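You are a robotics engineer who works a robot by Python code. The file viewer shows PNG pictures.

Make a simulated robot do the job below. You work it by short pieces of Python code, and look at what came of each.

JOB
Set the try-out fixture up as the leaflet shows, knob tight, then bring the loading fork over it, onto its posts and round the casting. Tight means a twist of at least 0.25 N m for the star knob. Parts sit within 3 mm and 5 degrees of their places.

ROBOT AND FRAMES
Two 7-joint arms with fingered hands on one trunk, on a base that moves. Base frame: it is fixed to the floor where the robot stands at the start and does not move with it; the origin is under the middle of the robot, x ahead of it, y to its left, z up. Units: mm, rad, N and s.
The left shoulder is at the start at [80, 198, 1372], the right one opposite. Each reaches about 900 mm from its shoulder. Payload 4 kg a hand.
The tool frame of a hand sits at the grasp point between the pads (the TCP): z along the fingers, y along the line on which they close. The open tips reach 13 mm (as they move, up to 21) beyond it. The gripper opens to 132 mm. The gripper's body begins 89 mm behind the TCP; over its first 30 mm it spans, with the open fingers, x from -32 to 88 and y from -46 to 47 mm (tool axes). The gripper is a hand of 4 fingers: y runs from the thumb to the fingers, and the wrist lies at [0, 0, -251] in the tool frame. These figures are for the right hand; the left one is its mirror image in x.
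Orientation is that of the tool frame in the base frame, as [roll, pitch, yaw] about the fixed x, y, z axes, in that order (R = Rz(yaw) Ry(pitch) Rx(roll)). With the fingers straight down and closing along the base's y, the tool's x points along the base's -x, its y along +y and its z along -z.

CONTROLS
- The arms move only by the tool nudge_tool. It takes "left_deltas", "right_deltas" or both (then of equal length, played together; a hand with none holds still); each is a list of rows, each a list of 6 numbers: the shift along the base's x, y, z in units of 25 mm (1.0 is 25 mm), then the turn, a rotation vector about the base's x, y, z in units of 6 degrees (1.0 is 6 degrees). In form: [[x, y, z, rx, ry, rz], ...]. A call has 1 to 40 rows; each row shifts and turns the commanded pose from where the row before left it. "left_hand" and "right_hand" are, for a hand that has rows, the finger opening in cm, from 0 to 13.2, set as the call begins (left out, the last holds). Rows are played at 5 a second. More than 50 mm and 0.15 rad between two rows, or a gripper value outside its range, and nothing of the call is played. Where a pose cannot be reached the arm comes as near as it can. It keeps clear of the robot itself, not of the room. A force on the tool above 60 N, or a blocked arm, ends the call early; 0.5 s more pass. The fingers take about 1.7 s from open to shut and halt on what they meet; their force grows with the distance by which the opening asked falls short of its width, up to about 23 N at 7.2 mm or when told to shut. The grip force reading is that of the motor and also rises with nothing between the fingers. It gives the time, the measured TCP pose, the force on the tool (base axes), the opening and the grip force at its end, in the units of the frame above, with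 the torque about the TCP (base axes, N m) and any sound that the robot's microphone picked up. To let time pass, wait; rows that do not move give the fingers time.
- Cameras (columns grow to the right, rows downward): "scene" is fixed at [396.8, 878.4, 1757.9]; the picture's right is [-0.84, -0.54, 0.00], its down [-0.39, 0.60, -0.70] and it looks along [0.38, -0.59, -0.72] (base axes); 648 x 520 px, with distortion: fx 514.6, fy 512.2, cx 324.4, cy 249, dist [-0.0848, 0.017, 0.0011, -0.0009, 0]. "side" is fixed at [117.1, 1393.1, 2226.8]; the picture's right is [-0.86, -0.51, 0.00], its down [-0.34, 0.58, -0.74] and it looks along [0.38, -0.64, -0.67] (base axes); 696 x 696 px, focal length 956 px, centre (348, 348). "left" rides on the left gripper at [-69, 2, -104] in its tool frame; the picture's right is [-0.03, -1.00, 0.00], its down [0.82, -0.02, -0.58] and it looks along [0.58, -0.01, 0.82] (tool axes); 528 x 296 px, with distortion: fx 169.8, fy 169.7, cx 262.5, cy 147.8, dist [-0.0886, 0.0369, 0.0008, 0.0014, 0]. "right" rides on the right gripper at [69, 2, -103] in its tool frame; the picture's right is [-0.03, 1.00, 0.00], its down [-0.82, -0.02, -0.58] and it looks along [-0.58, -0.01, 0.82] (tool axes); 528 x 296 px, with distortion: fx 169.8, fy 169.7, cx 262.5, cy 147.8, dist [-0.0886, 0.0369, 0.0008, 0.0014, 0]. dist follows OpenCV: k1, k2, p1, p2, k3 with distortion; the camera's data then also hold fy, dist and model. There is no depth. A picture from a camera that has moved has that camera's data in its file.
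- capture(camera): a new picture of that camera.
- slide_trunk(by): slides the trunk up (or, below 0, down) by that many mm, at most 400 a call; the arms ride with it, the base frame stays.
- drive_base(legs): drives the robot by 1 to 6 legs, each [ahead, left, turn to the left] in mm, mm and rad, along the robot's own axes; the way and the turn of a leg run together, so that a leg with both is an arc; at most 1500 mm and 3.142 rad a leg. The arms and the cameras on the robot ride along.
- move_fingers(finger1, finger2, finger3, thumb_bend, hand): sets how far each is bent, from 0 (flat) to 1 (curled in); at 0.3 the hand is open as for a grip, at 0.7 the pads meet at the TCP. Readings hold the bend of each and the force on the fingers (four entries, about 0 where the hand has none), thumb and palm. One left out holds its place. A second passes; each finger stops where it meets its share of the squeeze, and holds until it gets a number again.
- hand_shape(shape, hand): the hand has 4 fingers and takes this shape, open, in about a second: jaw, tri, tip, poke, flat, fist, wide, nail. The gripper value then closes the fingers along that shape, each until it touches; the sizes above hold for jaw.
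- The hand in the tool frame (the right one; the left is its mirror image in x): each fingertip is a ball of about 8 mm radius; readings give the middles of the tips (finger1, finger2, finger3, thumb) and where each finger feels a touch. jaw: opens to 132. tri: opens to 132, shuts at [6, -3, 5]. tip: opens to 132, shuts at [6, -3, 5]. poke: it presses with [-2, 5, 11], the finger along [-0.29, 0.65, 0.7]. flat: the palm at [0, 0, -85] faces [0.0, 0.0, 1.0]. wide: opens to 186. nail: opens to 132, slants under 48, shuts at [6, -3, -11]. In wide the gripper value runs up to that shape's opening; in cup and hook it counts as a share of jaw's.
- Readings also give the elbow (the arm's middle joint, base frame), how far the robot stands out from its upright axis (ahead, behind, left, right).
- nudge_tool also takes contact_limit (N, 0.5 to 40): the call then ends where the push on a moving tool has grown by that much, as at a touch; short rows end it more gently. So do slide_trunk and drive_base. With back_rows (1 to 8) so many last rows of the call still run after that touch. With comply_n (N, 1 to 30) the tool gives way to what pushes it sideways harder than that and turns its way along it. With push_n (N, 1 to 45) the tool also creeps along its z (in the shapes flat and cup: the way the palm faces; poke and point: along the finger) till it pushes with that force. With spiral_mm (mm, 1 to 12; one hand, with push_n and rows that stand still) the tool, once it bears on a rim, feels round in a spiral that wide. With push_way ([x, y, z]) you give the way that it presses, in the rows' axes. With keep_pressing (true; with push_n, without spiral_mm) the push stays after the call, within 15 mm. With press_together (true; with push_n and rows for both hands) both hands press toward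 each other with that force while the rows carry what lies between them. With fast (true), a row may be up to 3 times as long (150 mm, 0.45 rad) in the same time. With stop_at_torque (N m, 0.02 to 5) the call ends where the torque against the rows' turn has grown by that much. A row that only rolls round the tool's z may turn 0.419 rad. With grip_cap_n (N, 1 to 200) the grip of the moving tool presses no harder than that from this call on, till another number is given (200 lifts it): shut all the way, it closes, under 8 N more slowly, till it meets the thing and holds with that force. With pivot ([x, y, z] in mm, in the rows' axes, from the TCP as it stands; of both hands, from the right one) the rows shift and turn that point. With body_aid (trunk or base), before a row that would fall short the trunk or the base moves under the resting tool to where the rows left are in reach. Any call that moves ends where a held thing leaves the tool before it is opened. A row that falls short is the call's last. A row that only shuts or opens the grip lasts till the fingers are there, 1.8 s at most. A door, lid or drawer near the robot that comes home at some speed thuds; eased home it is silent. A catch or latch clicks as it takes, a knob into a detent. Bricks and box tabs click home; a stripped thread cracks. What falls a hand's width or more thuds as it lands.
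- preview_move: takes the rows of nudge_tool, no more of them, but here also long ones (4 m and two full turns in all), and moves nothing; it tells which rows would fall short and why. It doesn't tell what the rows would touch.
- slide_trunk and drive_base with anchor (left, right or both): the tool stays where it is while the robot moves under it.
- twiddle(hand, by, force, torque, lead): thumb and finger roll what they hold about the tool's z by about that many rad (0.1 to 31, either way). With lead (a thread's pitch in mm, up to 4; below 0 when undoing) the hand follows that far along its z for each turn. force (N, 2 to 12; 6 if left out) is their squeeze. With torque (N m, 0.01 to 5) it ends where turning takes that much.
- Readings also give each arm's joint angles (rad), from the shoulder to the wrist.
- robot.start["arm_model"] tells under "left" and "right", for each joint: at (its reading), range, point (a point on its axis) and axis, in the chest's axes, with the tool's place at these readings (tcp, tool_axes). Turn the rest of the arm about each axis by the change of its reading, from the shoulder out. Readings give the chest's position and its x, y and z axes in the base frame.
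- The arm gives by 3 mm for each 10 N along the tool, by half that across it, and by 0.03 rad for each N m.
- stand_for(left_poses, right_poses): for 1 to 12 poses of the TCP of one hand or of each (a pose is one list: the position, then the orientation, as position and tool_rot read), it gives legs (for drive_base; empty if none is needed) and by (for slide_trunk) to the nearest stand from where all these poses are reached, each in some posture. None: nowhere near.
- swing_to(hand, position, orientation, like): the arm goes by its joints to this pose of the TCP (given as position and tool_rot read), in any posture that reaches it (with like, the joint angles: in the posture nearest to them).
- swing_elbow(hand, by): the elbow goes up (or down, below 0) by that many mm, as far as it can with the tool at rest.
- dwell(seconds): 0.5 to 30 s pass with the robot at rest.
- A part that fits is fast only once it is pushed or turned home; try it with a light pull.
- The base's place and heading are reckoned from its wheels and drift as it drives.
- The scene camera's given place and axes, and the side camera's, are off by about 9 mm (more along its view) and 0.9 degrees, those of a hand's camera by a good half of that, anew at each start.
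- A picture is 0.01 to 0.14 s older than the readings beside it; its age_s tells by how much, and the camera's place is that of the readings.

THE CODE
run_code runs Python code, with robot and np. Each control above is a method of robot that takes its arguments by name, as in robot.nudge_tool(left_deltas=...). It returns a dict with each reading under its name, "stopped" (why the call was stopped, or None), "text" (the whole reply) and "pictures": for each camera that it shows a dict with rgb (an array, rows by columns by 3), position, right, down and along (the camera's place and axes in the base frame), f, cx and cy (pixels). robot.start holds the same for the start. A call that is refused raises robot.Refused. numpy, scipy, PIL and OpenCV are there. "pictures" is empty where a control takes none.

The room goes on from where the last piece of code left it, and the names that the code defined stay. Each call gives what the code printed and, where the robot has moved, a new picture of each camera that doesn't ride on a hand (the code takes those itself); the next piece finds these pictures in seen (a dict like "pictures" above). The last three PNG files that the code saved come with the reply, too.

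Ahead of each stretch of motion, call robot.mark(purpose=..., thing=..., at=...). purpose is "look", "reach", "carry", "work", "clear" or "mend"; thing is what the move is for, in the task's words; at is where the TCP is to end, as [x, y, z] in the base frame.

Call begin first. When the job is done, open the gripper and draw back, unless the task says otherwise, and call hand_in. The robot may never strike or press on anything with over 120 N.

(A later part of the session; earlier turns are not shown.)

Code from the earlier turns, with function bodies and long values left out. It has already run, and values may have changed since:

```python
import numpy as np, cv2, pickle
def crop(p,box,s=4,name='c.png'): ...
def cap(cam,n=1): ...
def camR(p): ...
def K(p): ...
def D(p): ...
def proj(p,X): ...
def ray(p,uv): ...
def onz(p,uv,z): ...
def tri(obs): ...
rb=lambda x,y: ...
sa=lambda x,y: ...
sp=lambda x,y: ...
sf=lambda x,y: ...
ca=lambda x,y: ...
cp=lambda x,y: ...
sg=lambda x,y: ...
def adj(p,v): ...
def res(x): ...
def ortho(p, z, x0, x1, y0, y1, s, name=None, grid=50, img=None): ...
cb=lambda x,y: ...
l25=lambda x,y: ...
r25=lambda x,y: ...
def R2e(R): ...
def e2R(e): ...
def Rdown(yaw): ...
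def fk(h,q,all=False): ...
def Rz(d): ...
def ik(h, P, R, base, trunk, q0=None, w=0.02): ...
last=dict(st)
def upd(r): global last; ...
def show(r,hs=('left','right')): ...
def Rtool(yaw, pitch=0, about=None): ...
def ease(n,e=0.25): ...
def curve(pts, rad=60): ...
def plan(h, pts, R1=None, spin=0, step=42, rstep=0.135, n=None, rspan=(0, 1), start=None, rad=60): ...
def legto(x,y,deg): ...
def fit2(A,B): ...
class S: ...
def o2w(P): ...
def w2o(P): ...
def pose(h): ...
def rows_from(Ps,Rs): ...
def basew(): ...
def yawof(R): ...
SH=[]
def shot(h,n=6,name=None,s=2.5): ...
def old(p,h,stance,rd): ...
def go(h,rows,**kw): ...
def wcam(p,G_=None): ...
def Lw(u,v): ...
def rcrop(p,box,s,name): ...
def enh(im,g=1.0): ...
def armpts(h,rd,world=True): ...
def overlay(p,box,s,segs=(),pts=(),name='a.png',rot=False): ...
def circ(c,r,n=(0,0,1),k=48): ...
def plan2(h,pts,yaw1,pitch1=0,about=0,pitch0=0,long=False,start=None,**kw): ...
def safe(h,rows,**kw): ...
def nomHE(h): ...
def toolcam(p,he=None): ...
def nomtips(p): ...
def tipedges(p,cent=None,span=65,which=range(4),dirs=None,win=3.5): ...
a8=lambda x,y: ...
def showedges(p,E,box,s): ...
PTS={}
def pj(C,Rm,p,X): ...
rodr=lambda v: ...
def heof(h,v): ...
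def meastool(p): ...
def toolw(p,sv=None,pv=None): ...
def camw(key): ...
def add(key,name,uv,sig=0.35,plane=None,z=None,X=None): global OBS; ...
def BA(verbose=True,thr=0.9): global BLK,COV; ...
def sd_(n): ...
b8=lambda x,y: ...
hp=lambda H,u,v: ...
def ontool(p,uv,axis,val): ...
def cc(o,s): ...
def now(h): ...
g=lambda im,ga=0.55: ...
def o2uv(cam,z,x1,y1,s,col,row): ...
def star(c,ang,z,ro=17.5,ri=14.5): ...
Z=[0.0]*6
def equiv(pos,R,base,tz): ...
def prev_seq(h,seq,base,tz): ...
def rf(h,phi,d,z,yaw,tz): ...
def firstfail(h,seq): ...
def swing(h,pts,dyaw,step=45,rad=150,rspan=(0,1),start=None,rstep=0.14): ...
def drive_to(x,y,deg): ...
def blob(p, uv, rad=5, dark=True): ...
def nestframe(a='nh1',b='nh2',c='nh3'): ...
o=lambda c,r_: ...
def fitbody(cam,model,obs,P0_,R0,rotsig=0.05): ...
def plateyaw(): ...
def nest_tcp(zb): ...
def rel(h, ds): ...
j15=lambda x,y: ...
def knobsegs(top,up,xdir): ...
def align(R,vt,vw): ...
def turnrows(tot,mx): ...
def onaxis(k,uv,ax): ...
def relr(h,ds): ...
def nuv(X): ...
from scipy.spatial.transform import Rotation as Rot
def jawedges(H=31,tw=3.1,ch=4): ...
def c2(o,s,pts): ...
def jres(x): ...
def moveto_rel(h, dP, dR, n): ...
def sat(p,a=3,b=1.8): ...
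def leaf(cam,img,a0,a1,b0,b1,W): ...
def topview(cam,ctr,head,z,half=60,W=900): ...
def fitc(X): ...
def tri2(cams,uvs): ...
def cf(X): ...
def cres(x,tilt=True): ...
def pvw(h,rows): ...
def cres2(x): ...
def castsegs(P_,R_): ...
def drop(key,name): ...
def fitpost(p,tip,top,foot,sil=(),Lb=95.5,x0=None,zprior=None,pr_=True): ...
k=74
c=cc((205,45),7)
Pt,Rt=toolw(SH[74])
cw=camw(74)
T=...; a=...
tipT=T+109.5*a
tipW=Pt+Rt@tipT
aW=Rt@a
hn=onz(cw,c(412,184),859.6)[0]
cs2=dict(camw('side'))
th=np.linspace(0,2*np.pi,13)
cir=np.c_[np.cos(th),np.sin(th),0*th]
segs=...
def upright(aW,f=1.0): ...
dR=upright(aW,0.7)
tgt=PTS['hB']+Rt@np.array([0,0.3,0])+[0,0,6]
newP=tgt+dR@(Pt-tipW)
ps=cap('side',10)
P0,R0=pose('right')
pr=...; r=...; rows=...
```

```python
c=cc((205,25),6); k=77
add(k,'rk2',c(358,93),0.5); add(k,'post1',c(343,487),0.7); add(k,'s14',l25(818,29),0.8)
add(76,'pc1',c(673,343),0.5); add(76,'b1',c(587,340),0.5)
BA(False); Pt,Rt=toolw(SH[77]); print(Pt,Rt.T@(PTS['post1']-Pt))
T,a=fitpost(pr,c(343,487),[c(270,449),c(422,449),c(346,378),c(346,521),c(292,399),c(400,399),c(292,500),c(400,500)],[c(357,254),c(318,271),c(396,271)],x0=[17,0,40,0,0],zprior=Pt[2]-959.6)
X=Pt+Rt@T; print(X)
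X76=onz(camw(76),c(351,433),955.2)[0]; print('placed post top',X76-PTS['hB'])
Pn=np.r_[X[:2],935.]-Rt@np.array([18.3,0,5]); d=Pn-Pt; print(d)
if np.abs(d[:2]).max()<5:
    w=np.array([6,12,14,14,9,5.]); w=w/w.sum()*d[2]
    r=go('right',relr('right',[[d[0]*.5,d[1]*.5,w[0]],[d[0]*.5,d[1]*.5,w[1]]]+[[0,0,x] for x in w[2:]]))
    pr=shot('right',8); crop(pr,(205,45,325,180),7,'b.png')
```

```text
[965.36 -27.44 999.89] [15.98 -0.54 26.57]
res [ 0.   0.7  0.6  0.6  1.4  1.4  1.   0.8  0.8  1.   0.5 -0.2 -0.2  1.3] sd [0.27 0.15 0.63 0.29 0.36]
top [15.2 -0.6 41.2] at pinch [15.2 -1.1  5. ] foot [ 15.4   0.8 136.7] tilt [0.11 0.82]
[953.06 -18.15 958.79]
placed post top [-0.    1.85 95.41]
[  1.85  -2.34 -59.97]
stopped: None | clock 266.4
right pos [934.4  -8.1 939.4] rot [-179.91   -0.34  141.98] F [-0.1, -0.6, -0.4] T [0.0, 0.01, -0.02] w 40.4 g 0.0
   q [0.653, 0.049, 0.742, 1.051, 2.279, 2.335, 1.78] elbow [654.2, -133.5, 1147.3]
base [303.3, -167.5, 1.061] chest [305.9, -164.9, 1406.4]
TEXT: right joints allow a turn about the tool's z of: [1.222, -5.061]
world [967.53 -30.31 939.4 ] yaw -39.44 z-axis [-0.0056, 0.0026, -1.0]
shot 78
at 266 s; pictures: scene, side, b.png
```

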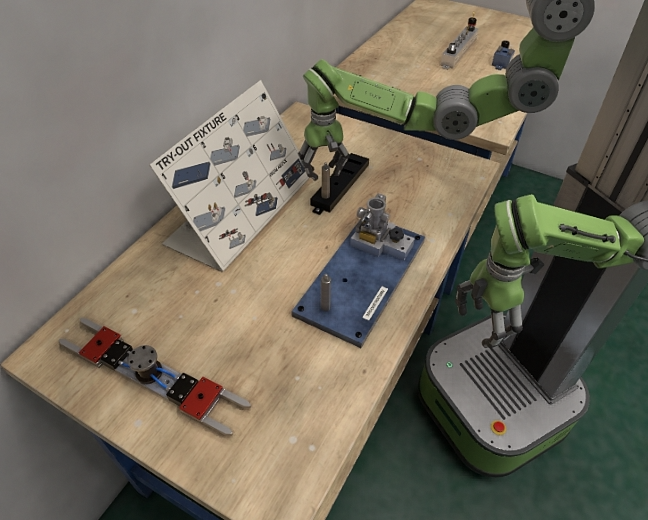

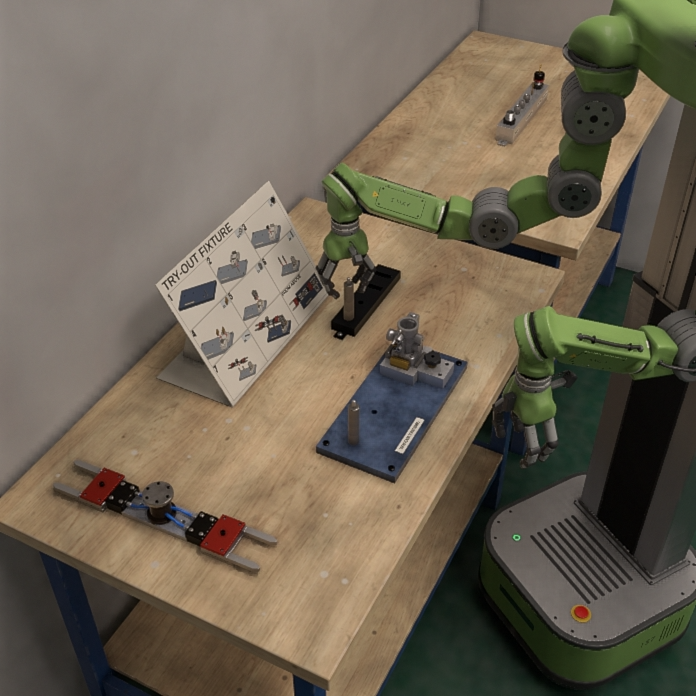

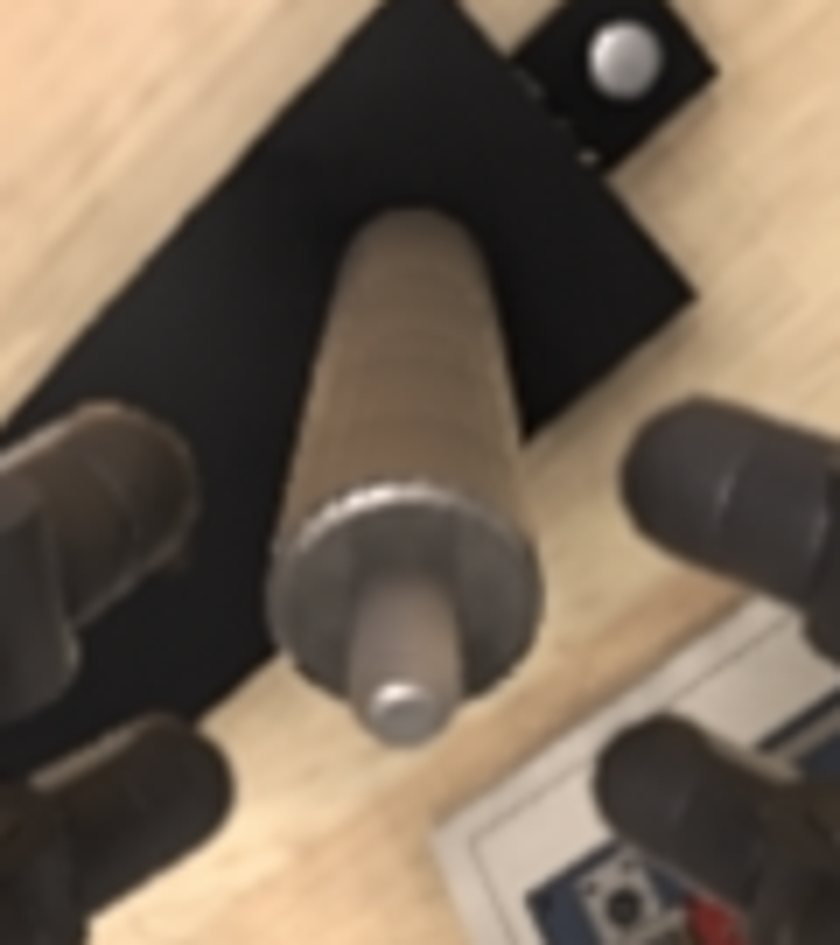

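```python
c=cc((205,45),7)
T,a=fitpost(pr,c(402,712),[c(266,598),c(545,598),c(405,482),c(304,518),c(508,518),c(318,688),c(495,686)],[c(412,206),c(355,228),c(468,228)],zprior=939.4-959.0)
r=go('right',[Z]*8,right_hand=0,grip_cap_n=16)
print(last['right_finger forces'],last['right_fingertips'],last['right_touch'])
ff=last['right_finger forces']
if ff[0]>8 and ff[4]>8:
    robot.mark(purpose='carry',thing='second post',at=list(map(float,w2o(PTS['hA']+[14,-12,76]))))
    r=go('right',relr('right',[[0,0,3],[0,0,5],[0,0,7],[0,0,9],[0,0,10],[0,0,8]]),contact_limit=8)
    print(last['right_finger forces'],last['right_fingertips'],last['right_touch'])
pr=shot('right',8); crop(pr,(205,45,325,180),7,'b.png')
```

```text
res [ 0.3 -0.8  0.1 -0.1  1.2  0.5 -0.1  1.8  2.1  0.8 -0.2 -0.1  2.2] sd [0.27 0.1  0.47 0.23 0.27]
top [ 18.2   0.3 -18. ] at pinch [18.3  0.3  5. ] foot [18.7  0.2 77.5] tilt [ 0.3  -0.03]
stopped: None | clock 269.2
right pos [934.3  -9.3 939.5] rot [-179.91   -0.23  141.98] F [-0.3, 0.0, -0.4] T [-0.01, 0.01, 0.01] w 13.2 g 15.7
   q [0.654, 0.045, 0.74, 1.054, 2.281, 2.332, 1.784] elbow [653.2, -134.5, 1147.0]
base [303.3, -167.5, 1.061] chest [306.1, -164.8, 1406.4]
TEXT: right joints allow a turn about the tool's z of: [1.222, -5.061]
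world [967.4 -31.5 939.5] yaw -39.44 z-axis [-0.0041, 0.0013, -1.0]
[13.2, 0.0, 0.1, 0.0, 12.9, 0.0] [[18.4, 16.1, 4.2], [-18.7, 5.1, 3.8], [-18.0, -5.7, 3.5], [17.7, -15.3, 3.9]] [[18.5, 10.7, 4.8], None, None, [17.9, -10.6, 3.5]]
stopped: None | clock 271.4
right pos [935.2  -9.8 981.7] rot [-179.91   -0.11  141.98] F [0.4, 1.1, -2.9] T [-0.03, -0.03, 0.0] w 13.2 g 15.9
   q [0.654, 0.019, 0.878, 1.03, 2.162, 2.496, 1.665] elbow [660.0, -129.9, 1161.1]
base [303.3, -167.5, 1.061] chest [306.2, -164.8, 1406.4]
TEXT: right joints allow a turn about the tool's z of: [1.571, -4.887]
world [968.29 -32.02 981.7 ] yaw -39.44 z-axis [-0.0026, 0.0, -1.0]
[12.9, 0.0, 0.1, 0.1, 13.1, 0.0] [[18.4, 16.1, 4.2], [-18.7, 5.1, 3.8], [-18.0, -5.7, 3.5], [17.7, -15.3, 3.9]] [[18.7, 11.2, 4.3], None, None, [18.6, -10.5, 4.2]]
shot 79
at 271 s; pictures: scene, side, b.png
```

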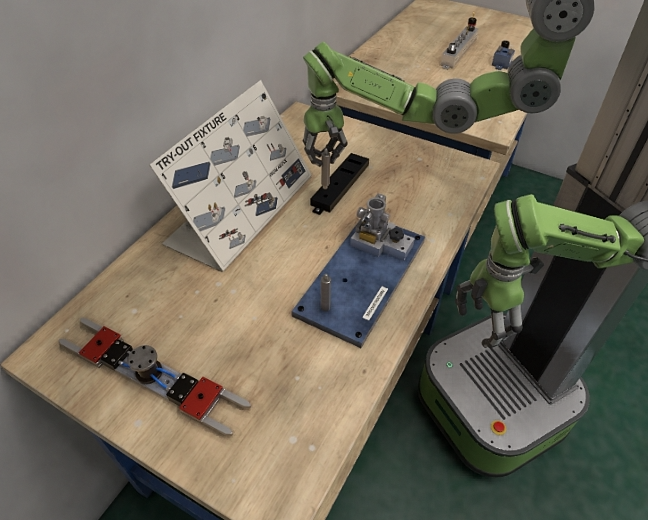

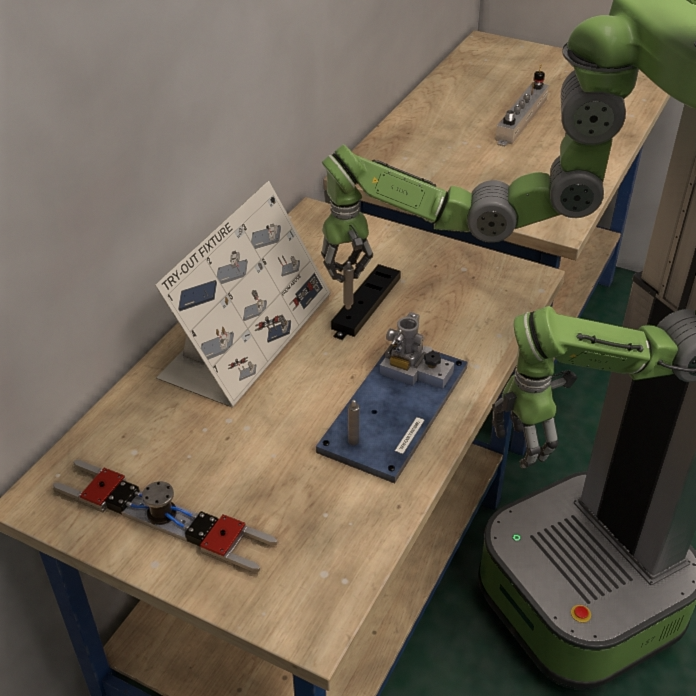

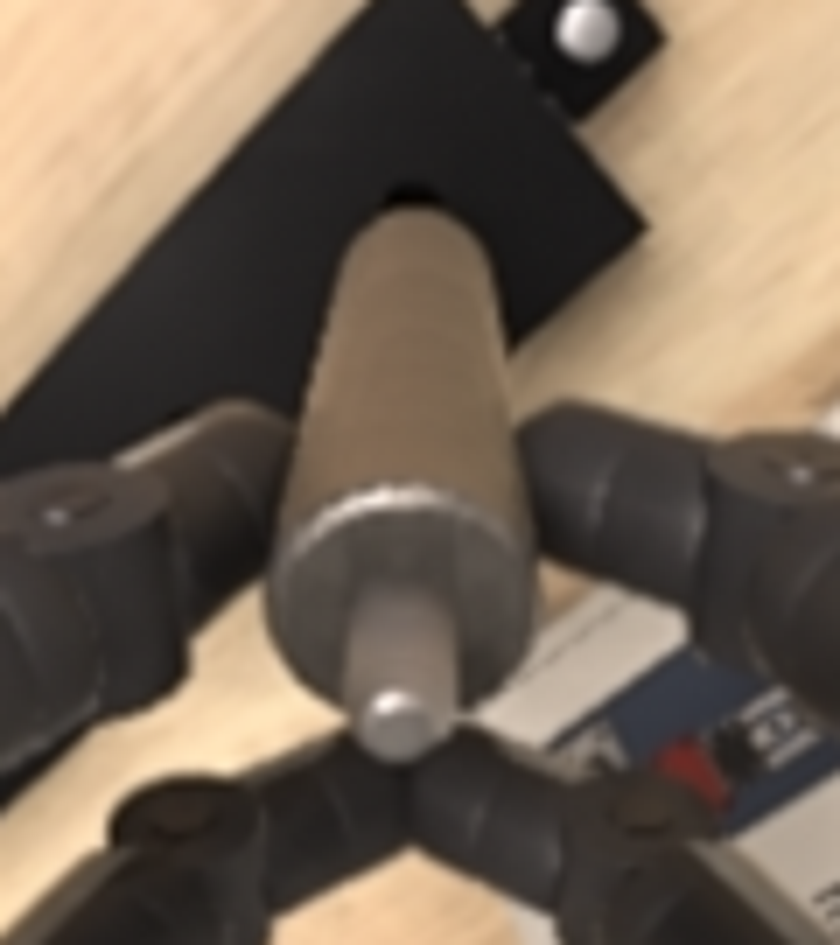

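```python
tipT=np.array([19.2,0.4,90.5]); Rp=Rdown(-40)
Ph=PTS['hA']+[0,0,19]-Rp@tipT
rows=plan('right',[np.array([880,140,984.]),Ph],R1=Rp,step=32,rad=70)
r=safe('right',rows)
print(last['right_finger forces'],last['right_fingertips'],last['right_touch'])
pr=shot('right',8,'a.png'); crop(pr,(205,45,325,180),7,'b.png')
ps=cap('side',10); crop(ps,(340,350,410,430),11,'c.png')
```

```text
12 rows
stopped: None | clock 274.9
right pos [737.9 211.4 968.9] rot [-179.79   -0.29  141.29] F [-0.2, -0.6, -3.6] T [-0.07, -0.04, 0.0] w 13.2 g 16.2
   q [-0.002, 0.117, 0.648, 1.196, 2.112, 2.564, 2.276] elbow [593.7, -51.0, 1141.0]
base [303.3, -167.5, 1.061] chest [304.7, -163.3, 1402.2]
TEXT: right joints allow a turn about the tool's z of: [0.873, -5.585]
world [776.51 193.99 968.9 ] yaw -40.13 z-axis [-0.0061, 0.0005, -1.0]
[13.0, 0.0, 0.1, 0.0, 13.0, 0.0] [[18.4, 16.1, 4.2], [-18.7, 5.1, 3.8], [-18.0, -5.7, 3.5], [17.7, -15.3, 3.9]] [[18.9, 11.6, 4.1], None, None, [18.1, -9.9, 3.7]]
shot 80
at 275 s; pictures: scene, side, a.png, b.png, c.png
```

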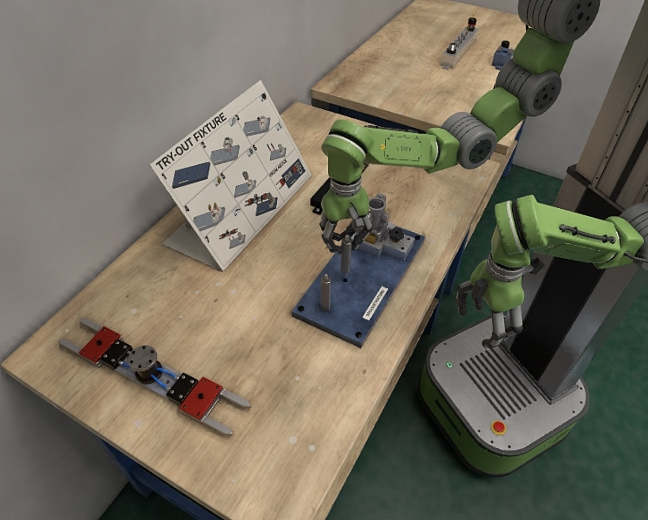

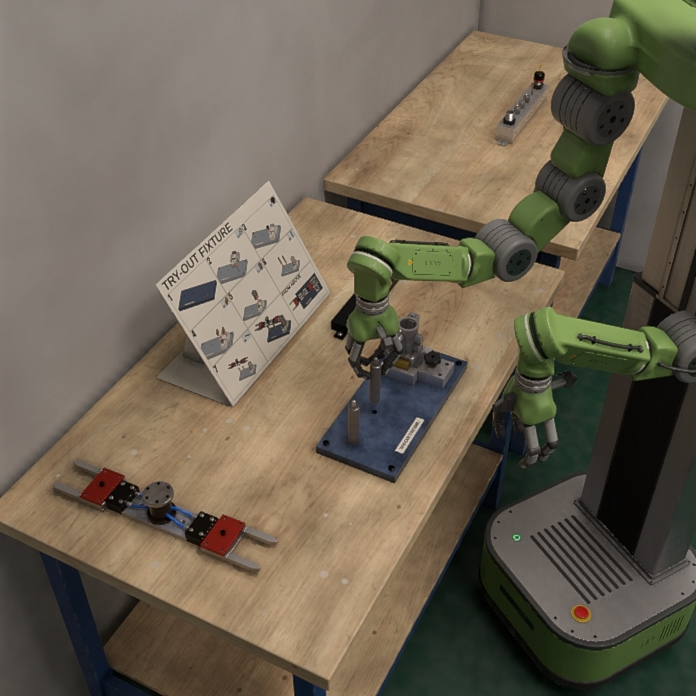

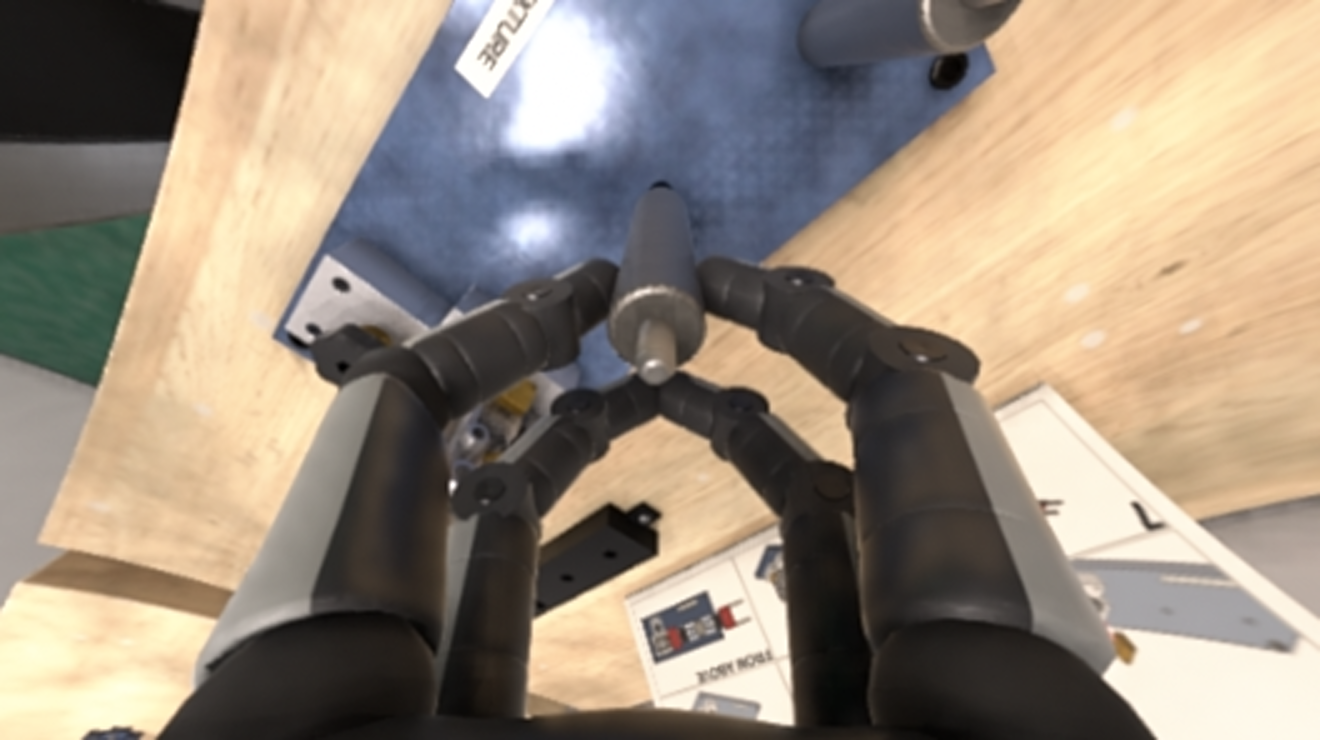

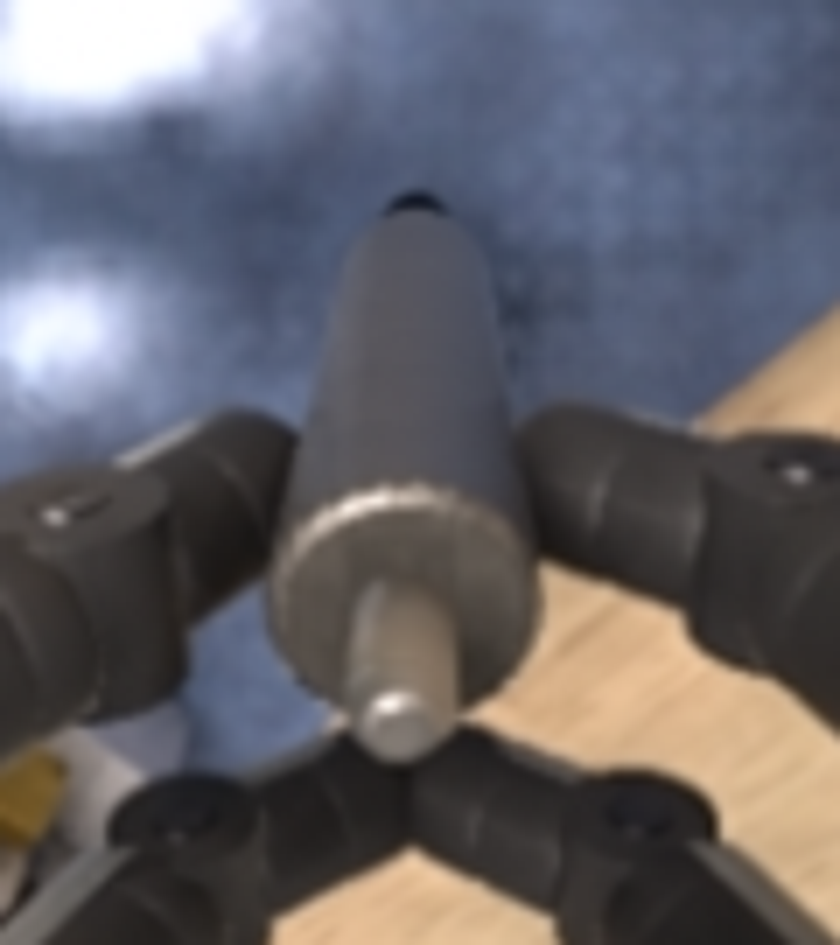

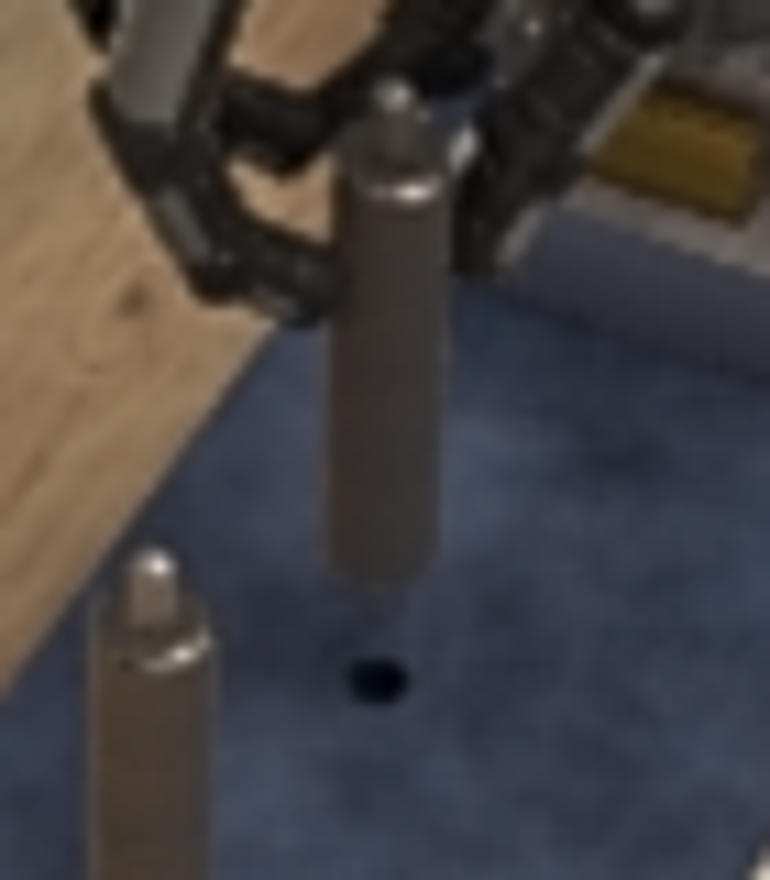

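```python
k=80; c=cc((205,45),7)
add(k,'pc1',l25(997,69),0.6); add(k,'pc4',l25(274,335),0.6)
for n_,uv in [('lab3',(487,99)),('lab4',(454,69))]: add(k,n_,l25(*uv),0.5)
add(k,'Pnh1',l25(341,285),0.6)
BA(False); Pt,Rt=toolw(SH[80]); print(Pt,pose('right')[0]); cw=camw(80)
T,a=fitpost(pr,c(398,722),[c(268,602),c(544,604),c(404,486),c(305,521),c(507,523),c(318,690),c(495,690)],[c(418,208),c(362,231),c(473,231)],zprior=-19.5)
tipW=Pt+Rt@(T+109.5*a); aW=Rt@a
print('tip-hole',tipW-PTS['hA'],'tilt',np.degrees(aW[:2]))
hn=onz(cw,c(416,190),859.6)[0]; print('hole near edge',Rt.T@(hn-PTS['hA']))
dR=upright(aW,0.7)
newP=PTS['hA']+[0,0,6]+dR@(Pt-tipW); print(newP-Pt)
if np.abs((newP-Pt)[:2]).max()<4:
    rows=moveto_rel('right',newP-Pt,dR,4)+relr('right',[[0,0,-3]]*9)
    r=go('right',rows,contact_limit=6)
    print(last['right_finger forces'])
    pr=shot('right',8); crop(pr,(205,45,325,180),7,'b.png')
    ps=cap('side',10); crop(ps,(340,350,410,430),11,'c.png')
```

```text
[775.64 193.78 969.52] [776.55 193.93 968.9 ]
res [ 0.8 -2.1  0.7  0.1  0.6  0.2 -0.2  2.3  2.2  0.7  0.   0.4  2.1] sd [0.27 0.1  0.47 0.23 0.28]
top [ 17.7   0.3 -18. ] at pinch [17.9  0.5  5. ] foot [18.3  1.2 77.5] tilt [0.34 0.56]
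tip-hole [ 0.9   0.46 18.33] tilt [-0.24  0.66]
hole near edge [6.53 0.43 0.22]
[ -1.17   0.28 -12.19]
stopped: stopped in row 13 (right hand): the force on the tool changed by as much as was asked; the commanded pose now lies on the row's line, as far along as the tool got | clock 278.2
right pos [736.4 210.5 934.1] rot [-179.51    0.23  141.29] F [2.3, -0.6, -1.9] T [-0.03, -0.03, -0.03] w 13.3 g 16.0
   q [-0.009, 0.152, 0.522, 1.213, 2.211, 2.424, 2.389] elbow [589.7, -55.7, 1127.0]
base [303.3, -167.5, 1.061] chest [305.1, -163.6, 1402.2]
TEXT: right joints allow a turn about the tool's z of: [0.698, -5.585] | heard: snap | stopped in row 13 (right hand): the force on the tool changed by as much as was asked; the commanded pose now lies on the row's line, as far along as the tool got
world [775.03 193.07 934.1 ] yaw -40.11 z-axis [-0.0025, -0.0091, -1.0]
[14.6, 0.0, 0.0, 0.1, 13.5, 0.1]
shot 81
at 278 s; pictures: scene, side, b.png, c.png
```

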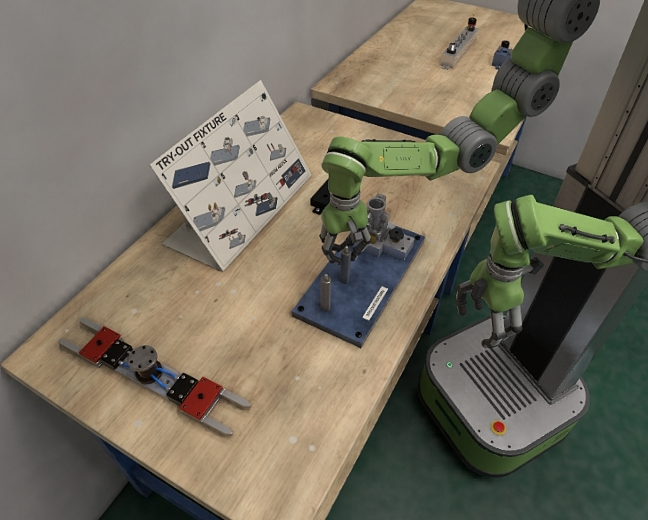

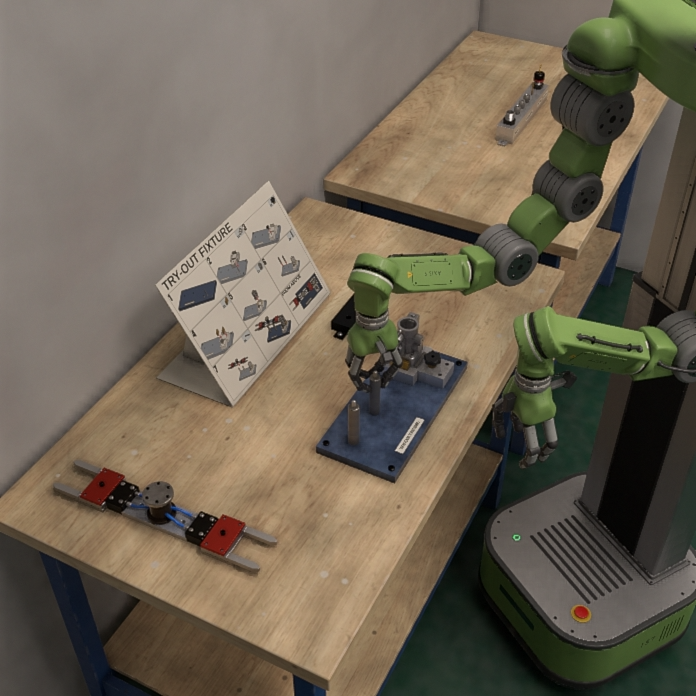

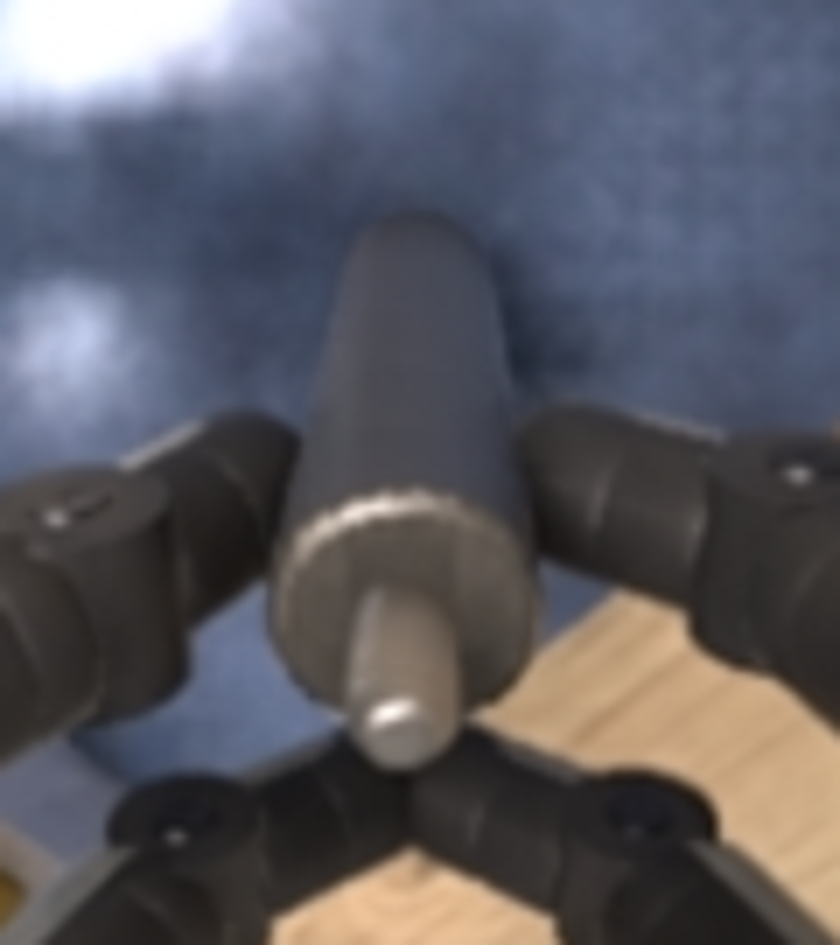

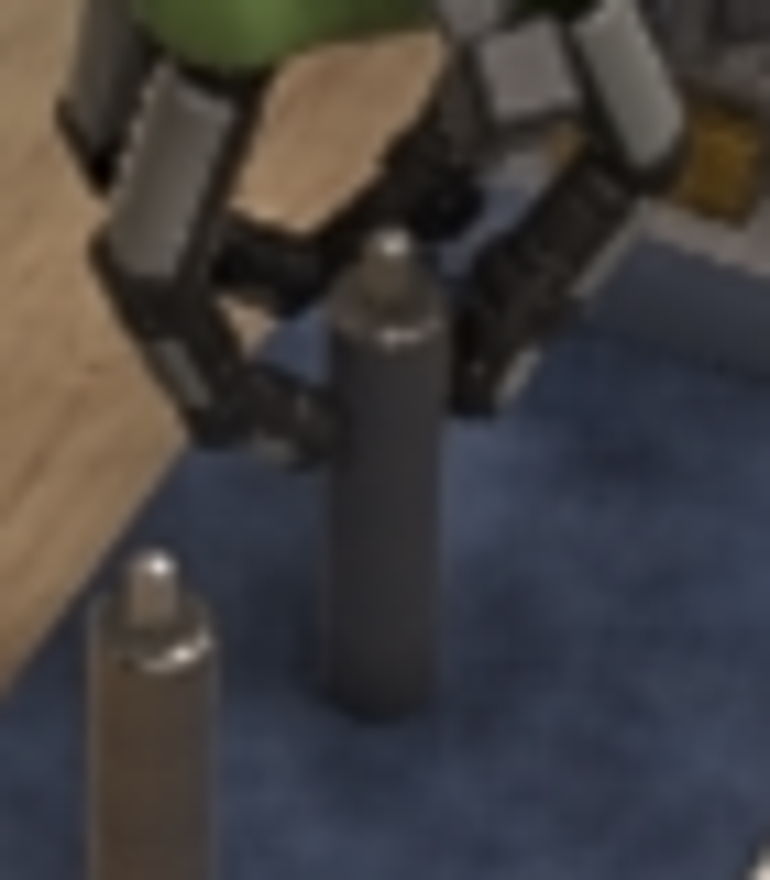

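```python
P0,R0=pose('right')
park=np.array([905,-170,1015.])
robot.mark(purpose='clear',thing='second post',at=list(map(float,w2o(park))))
up=relr('right',[[0,0,0],[0,0,0],[0,0,2],[0,0,6],[0,0,14],[0,0,19],[0,0,19]])
rows2=plan('right',[np.array([870,60,1018.]),park],R1=Rdown(-40),start=(P0+[0,0,60],R0),step=42)
print(pvw('right',up+rows2))
r=go('right',up,right_hand=4.0)
pr=shot('right',6); crop(pr,(205,25,345,160),6,'c.png')
if r['stopped'] is None:
    r=safe('right',plan('right',[np.array([870,60,1018.]),park],R1=Rdown(-40),step=42))
print(pose('left'),basew(),last['chest position'])
ps=cap('side',12); crop(ps,(310,300,480,490),5,'a.png'); crop(ps,(40,440,290,590),5,'b.png')
```

```text
every row is in reach
stopped: None | clock 281.3
right pos [737.6 212.4 995.1] rot [-179.51    0.23  141.29] F [-0.8, 0.7, 0.3] T [0.01, -0.03, 0.03] w 39.6 g 0.0
   q [-0.007, 0.103, 0.75, 1.152, 1.997, 2.691, 2.173] elbow [593.2, -41.5, 1151.4]
base [303.3, -167.5, 1.061] chest [304.3, -163.5, 1402.2]
TEXT: right joints allow a turn about the tool's z of: [0.873, -5.585]
world [776.27 194.94 995.1 ] yaw -40.11 z-axis [-0.0025, -0.0091, -1.0]
shot 82
12 rows
stopped: None | clock 284.1
right pos [ 875.2 -151.1 1014.3] rot [179.79   0.34 141.46] F [0.3, 0.8, -0.7] T [-0.01, 0.04, -0.02] w 39.6 g 0.0
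   q [0.951, -0.485, 1.29, 1.203, 2.025, 2.662, 1.239] elbow [580.5, -184.4, 1167.6]
base [303.3, -167.5, 1.061] chest [304.8, -164.1, 1409.9]
TEXT: right joints allow a turn about the tool's z of: [1.92, -4.363]
world [ 904.92 -171.82 1014.3 ] yaw -39.94 z-axis [0.0069, -0.0011, -1.0]
(array([442.15, 251.24, 981.8 ]), array([[ 0.57,  0.82, -0.  ],
       [ 0.82, -0.57,  0.  ],
       [ 0.  , -0.  , -1.  ]])) (np.float64(332.79448302754065), np.float64(-174.20863852093345), np.float64(59.38697828568786)) [304.8, -164.1, 1409.9]
at 284 s; pictures: scene, side, c.png, a.png, b.png
```

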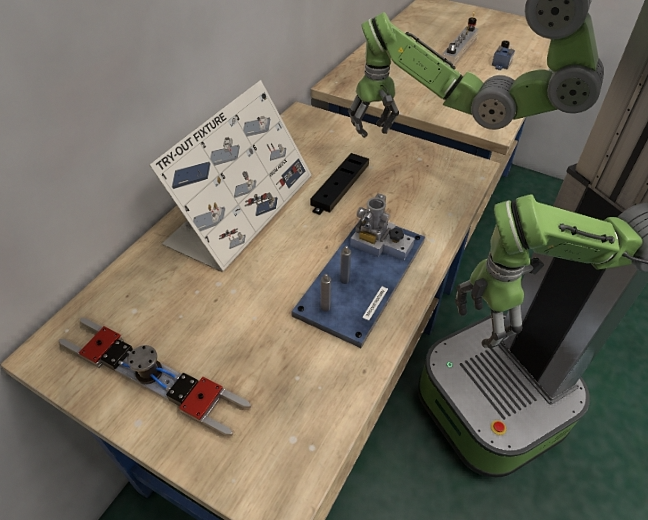

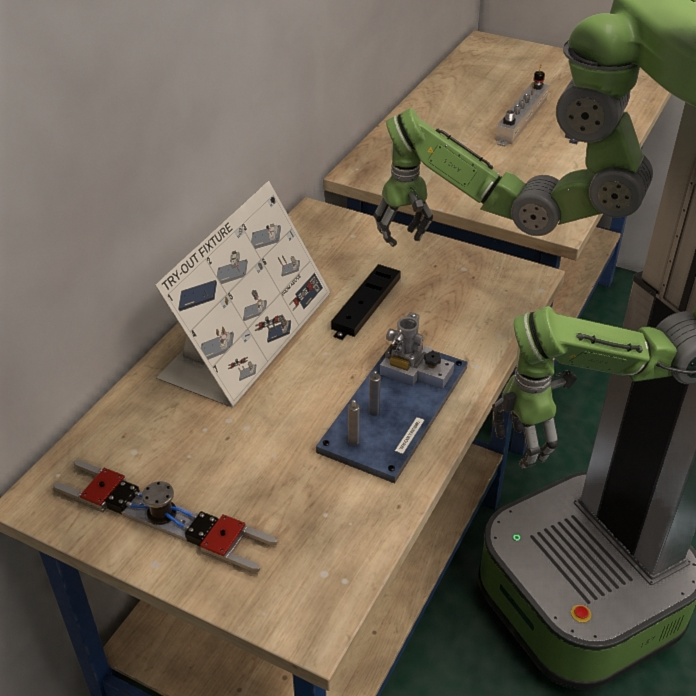

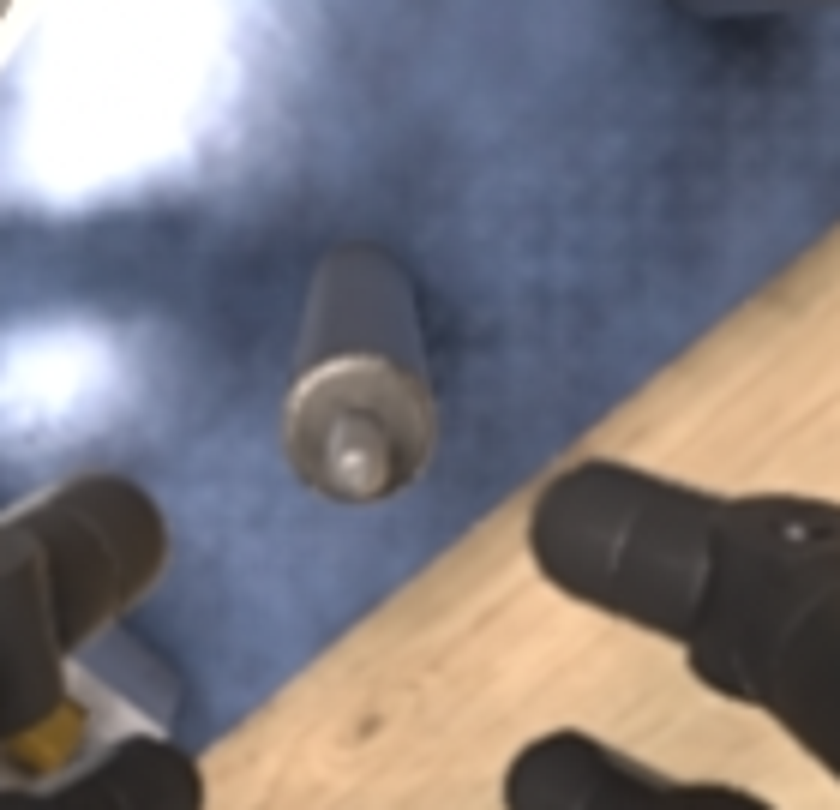

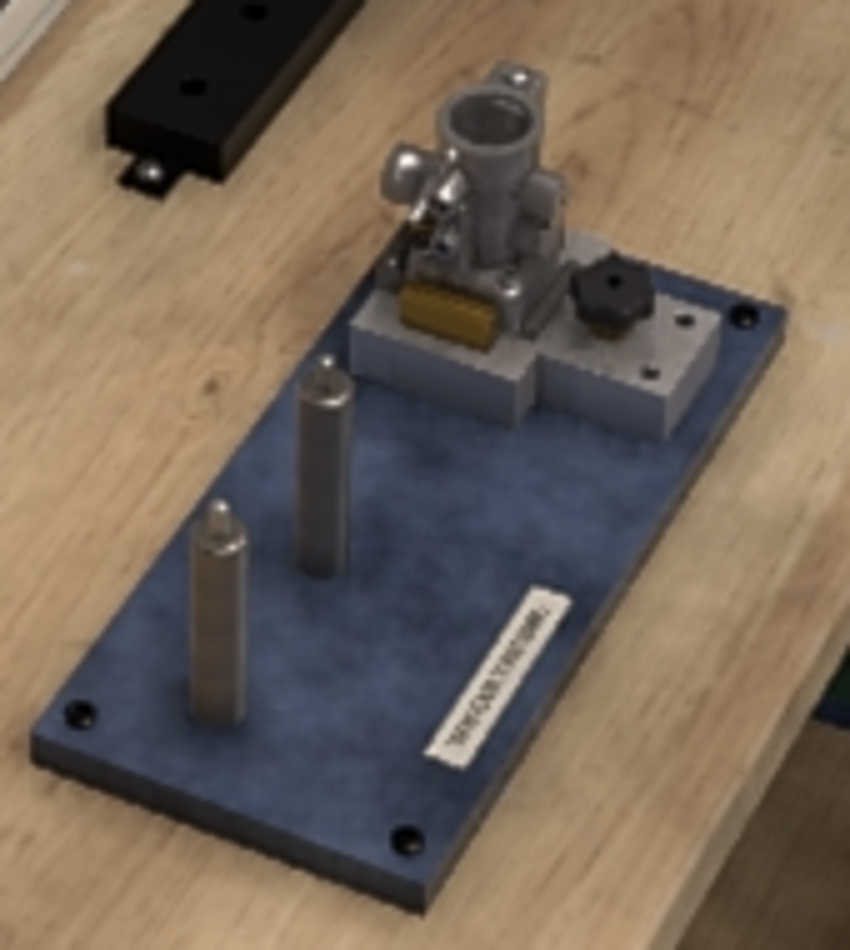

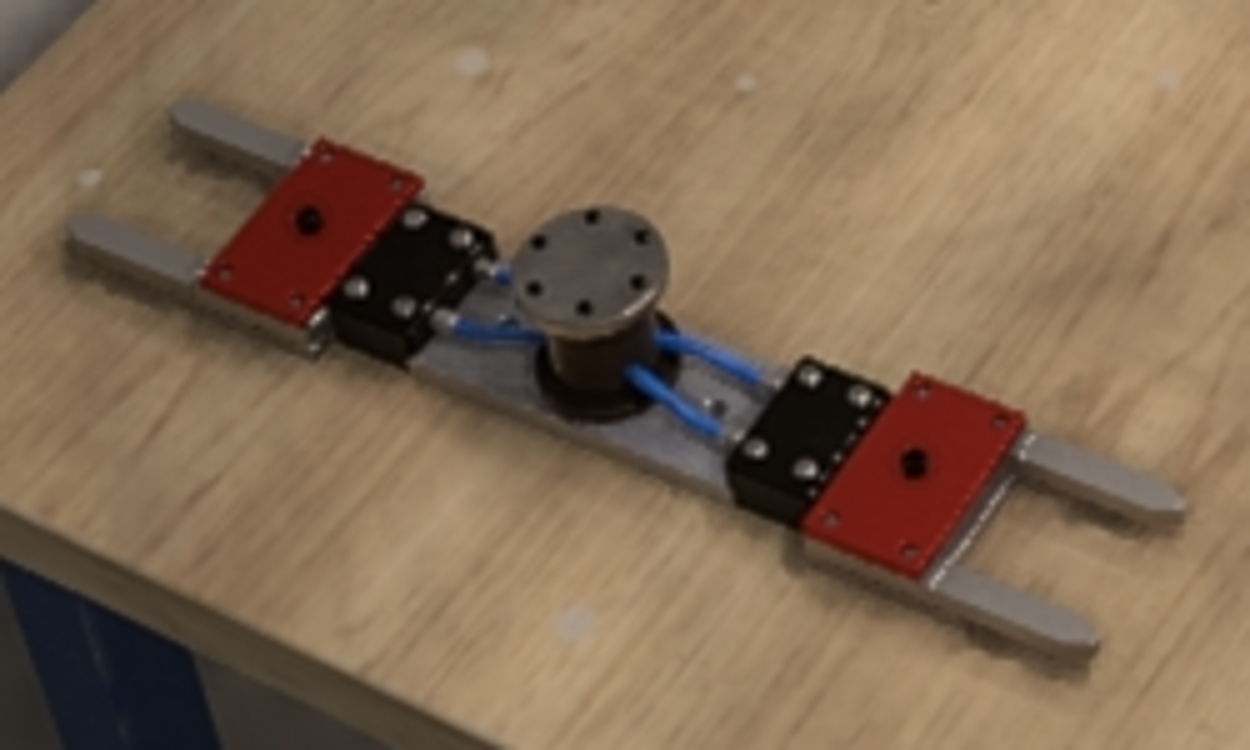

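```python
FC=np.mean([PTS['ftop%d'%i] for i in (1,2,3,4)],axis=0); print(FC,PTS['fr1'],PTS['fr2'])
robot.mark(purpose='reach',thing='loading fork',at=list(map(float,w2o(FC+[0,0,-3]))))
drive_to(335,285,0)
print(basew(),pose('left'),pose('right')[0],last['chest position'])
pl=shot('left',8,'a.png'); pr=shot('right',8,'b.png')
```

```text
[970.74 619.73 911.81] [1099.92  630.82  868.62] [841.45 608.2  868.62]
leg [239.98892182073885, 416.19840328053334, -1.0364983038956308]
stopped: None | clock 287.6
left pos [717.5 405.1 981.9] rot [179.97  -0.06  -5.73] F [-0.1, -1.1, -0.1] T [-0.01, 0.02, -0.01] w 60.9 g 0.1
   q [-0.222, -0.41, 0.991, 1.438, 1.977, 2.716, 0.55] elbow [430.3, 477.4, 1134.1]
right pos [ 574.8 -205.7 1014.6] rot [179.91   0.34  79.24] F [0.4, 0.3, -0.4] T [-0.01, 0.0, 0.01] w 39.6 g 0.1
   q [0.949, -0.489, 1.297, 1.199, 2.021, 2.667, 1.237] elbow [409.7, 37.6, 1170.1]
base [294.6, 289.3, -0.023] chest [297.5, 292.7, 1409.2]
TEXT: cut short: leg 1
(np.float64(335.2883493011615), np.float64(282.667395684199), np.float64(-2.7216467064933703)) (array([760.9 , 388.07, 981.9 ]), array([[ 0.99, -0.12,  0.  ],
       [-0.12, -0.99, -0.  ],
       [ 0.  ,  0.  , -1.  ]])) [ 603.28 -219.05 1014.6 ] [297.5, 292.7, 1409.2]
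shot 83
shot 84
at 288 s; pictures: scene, side, a.png, b.png
```

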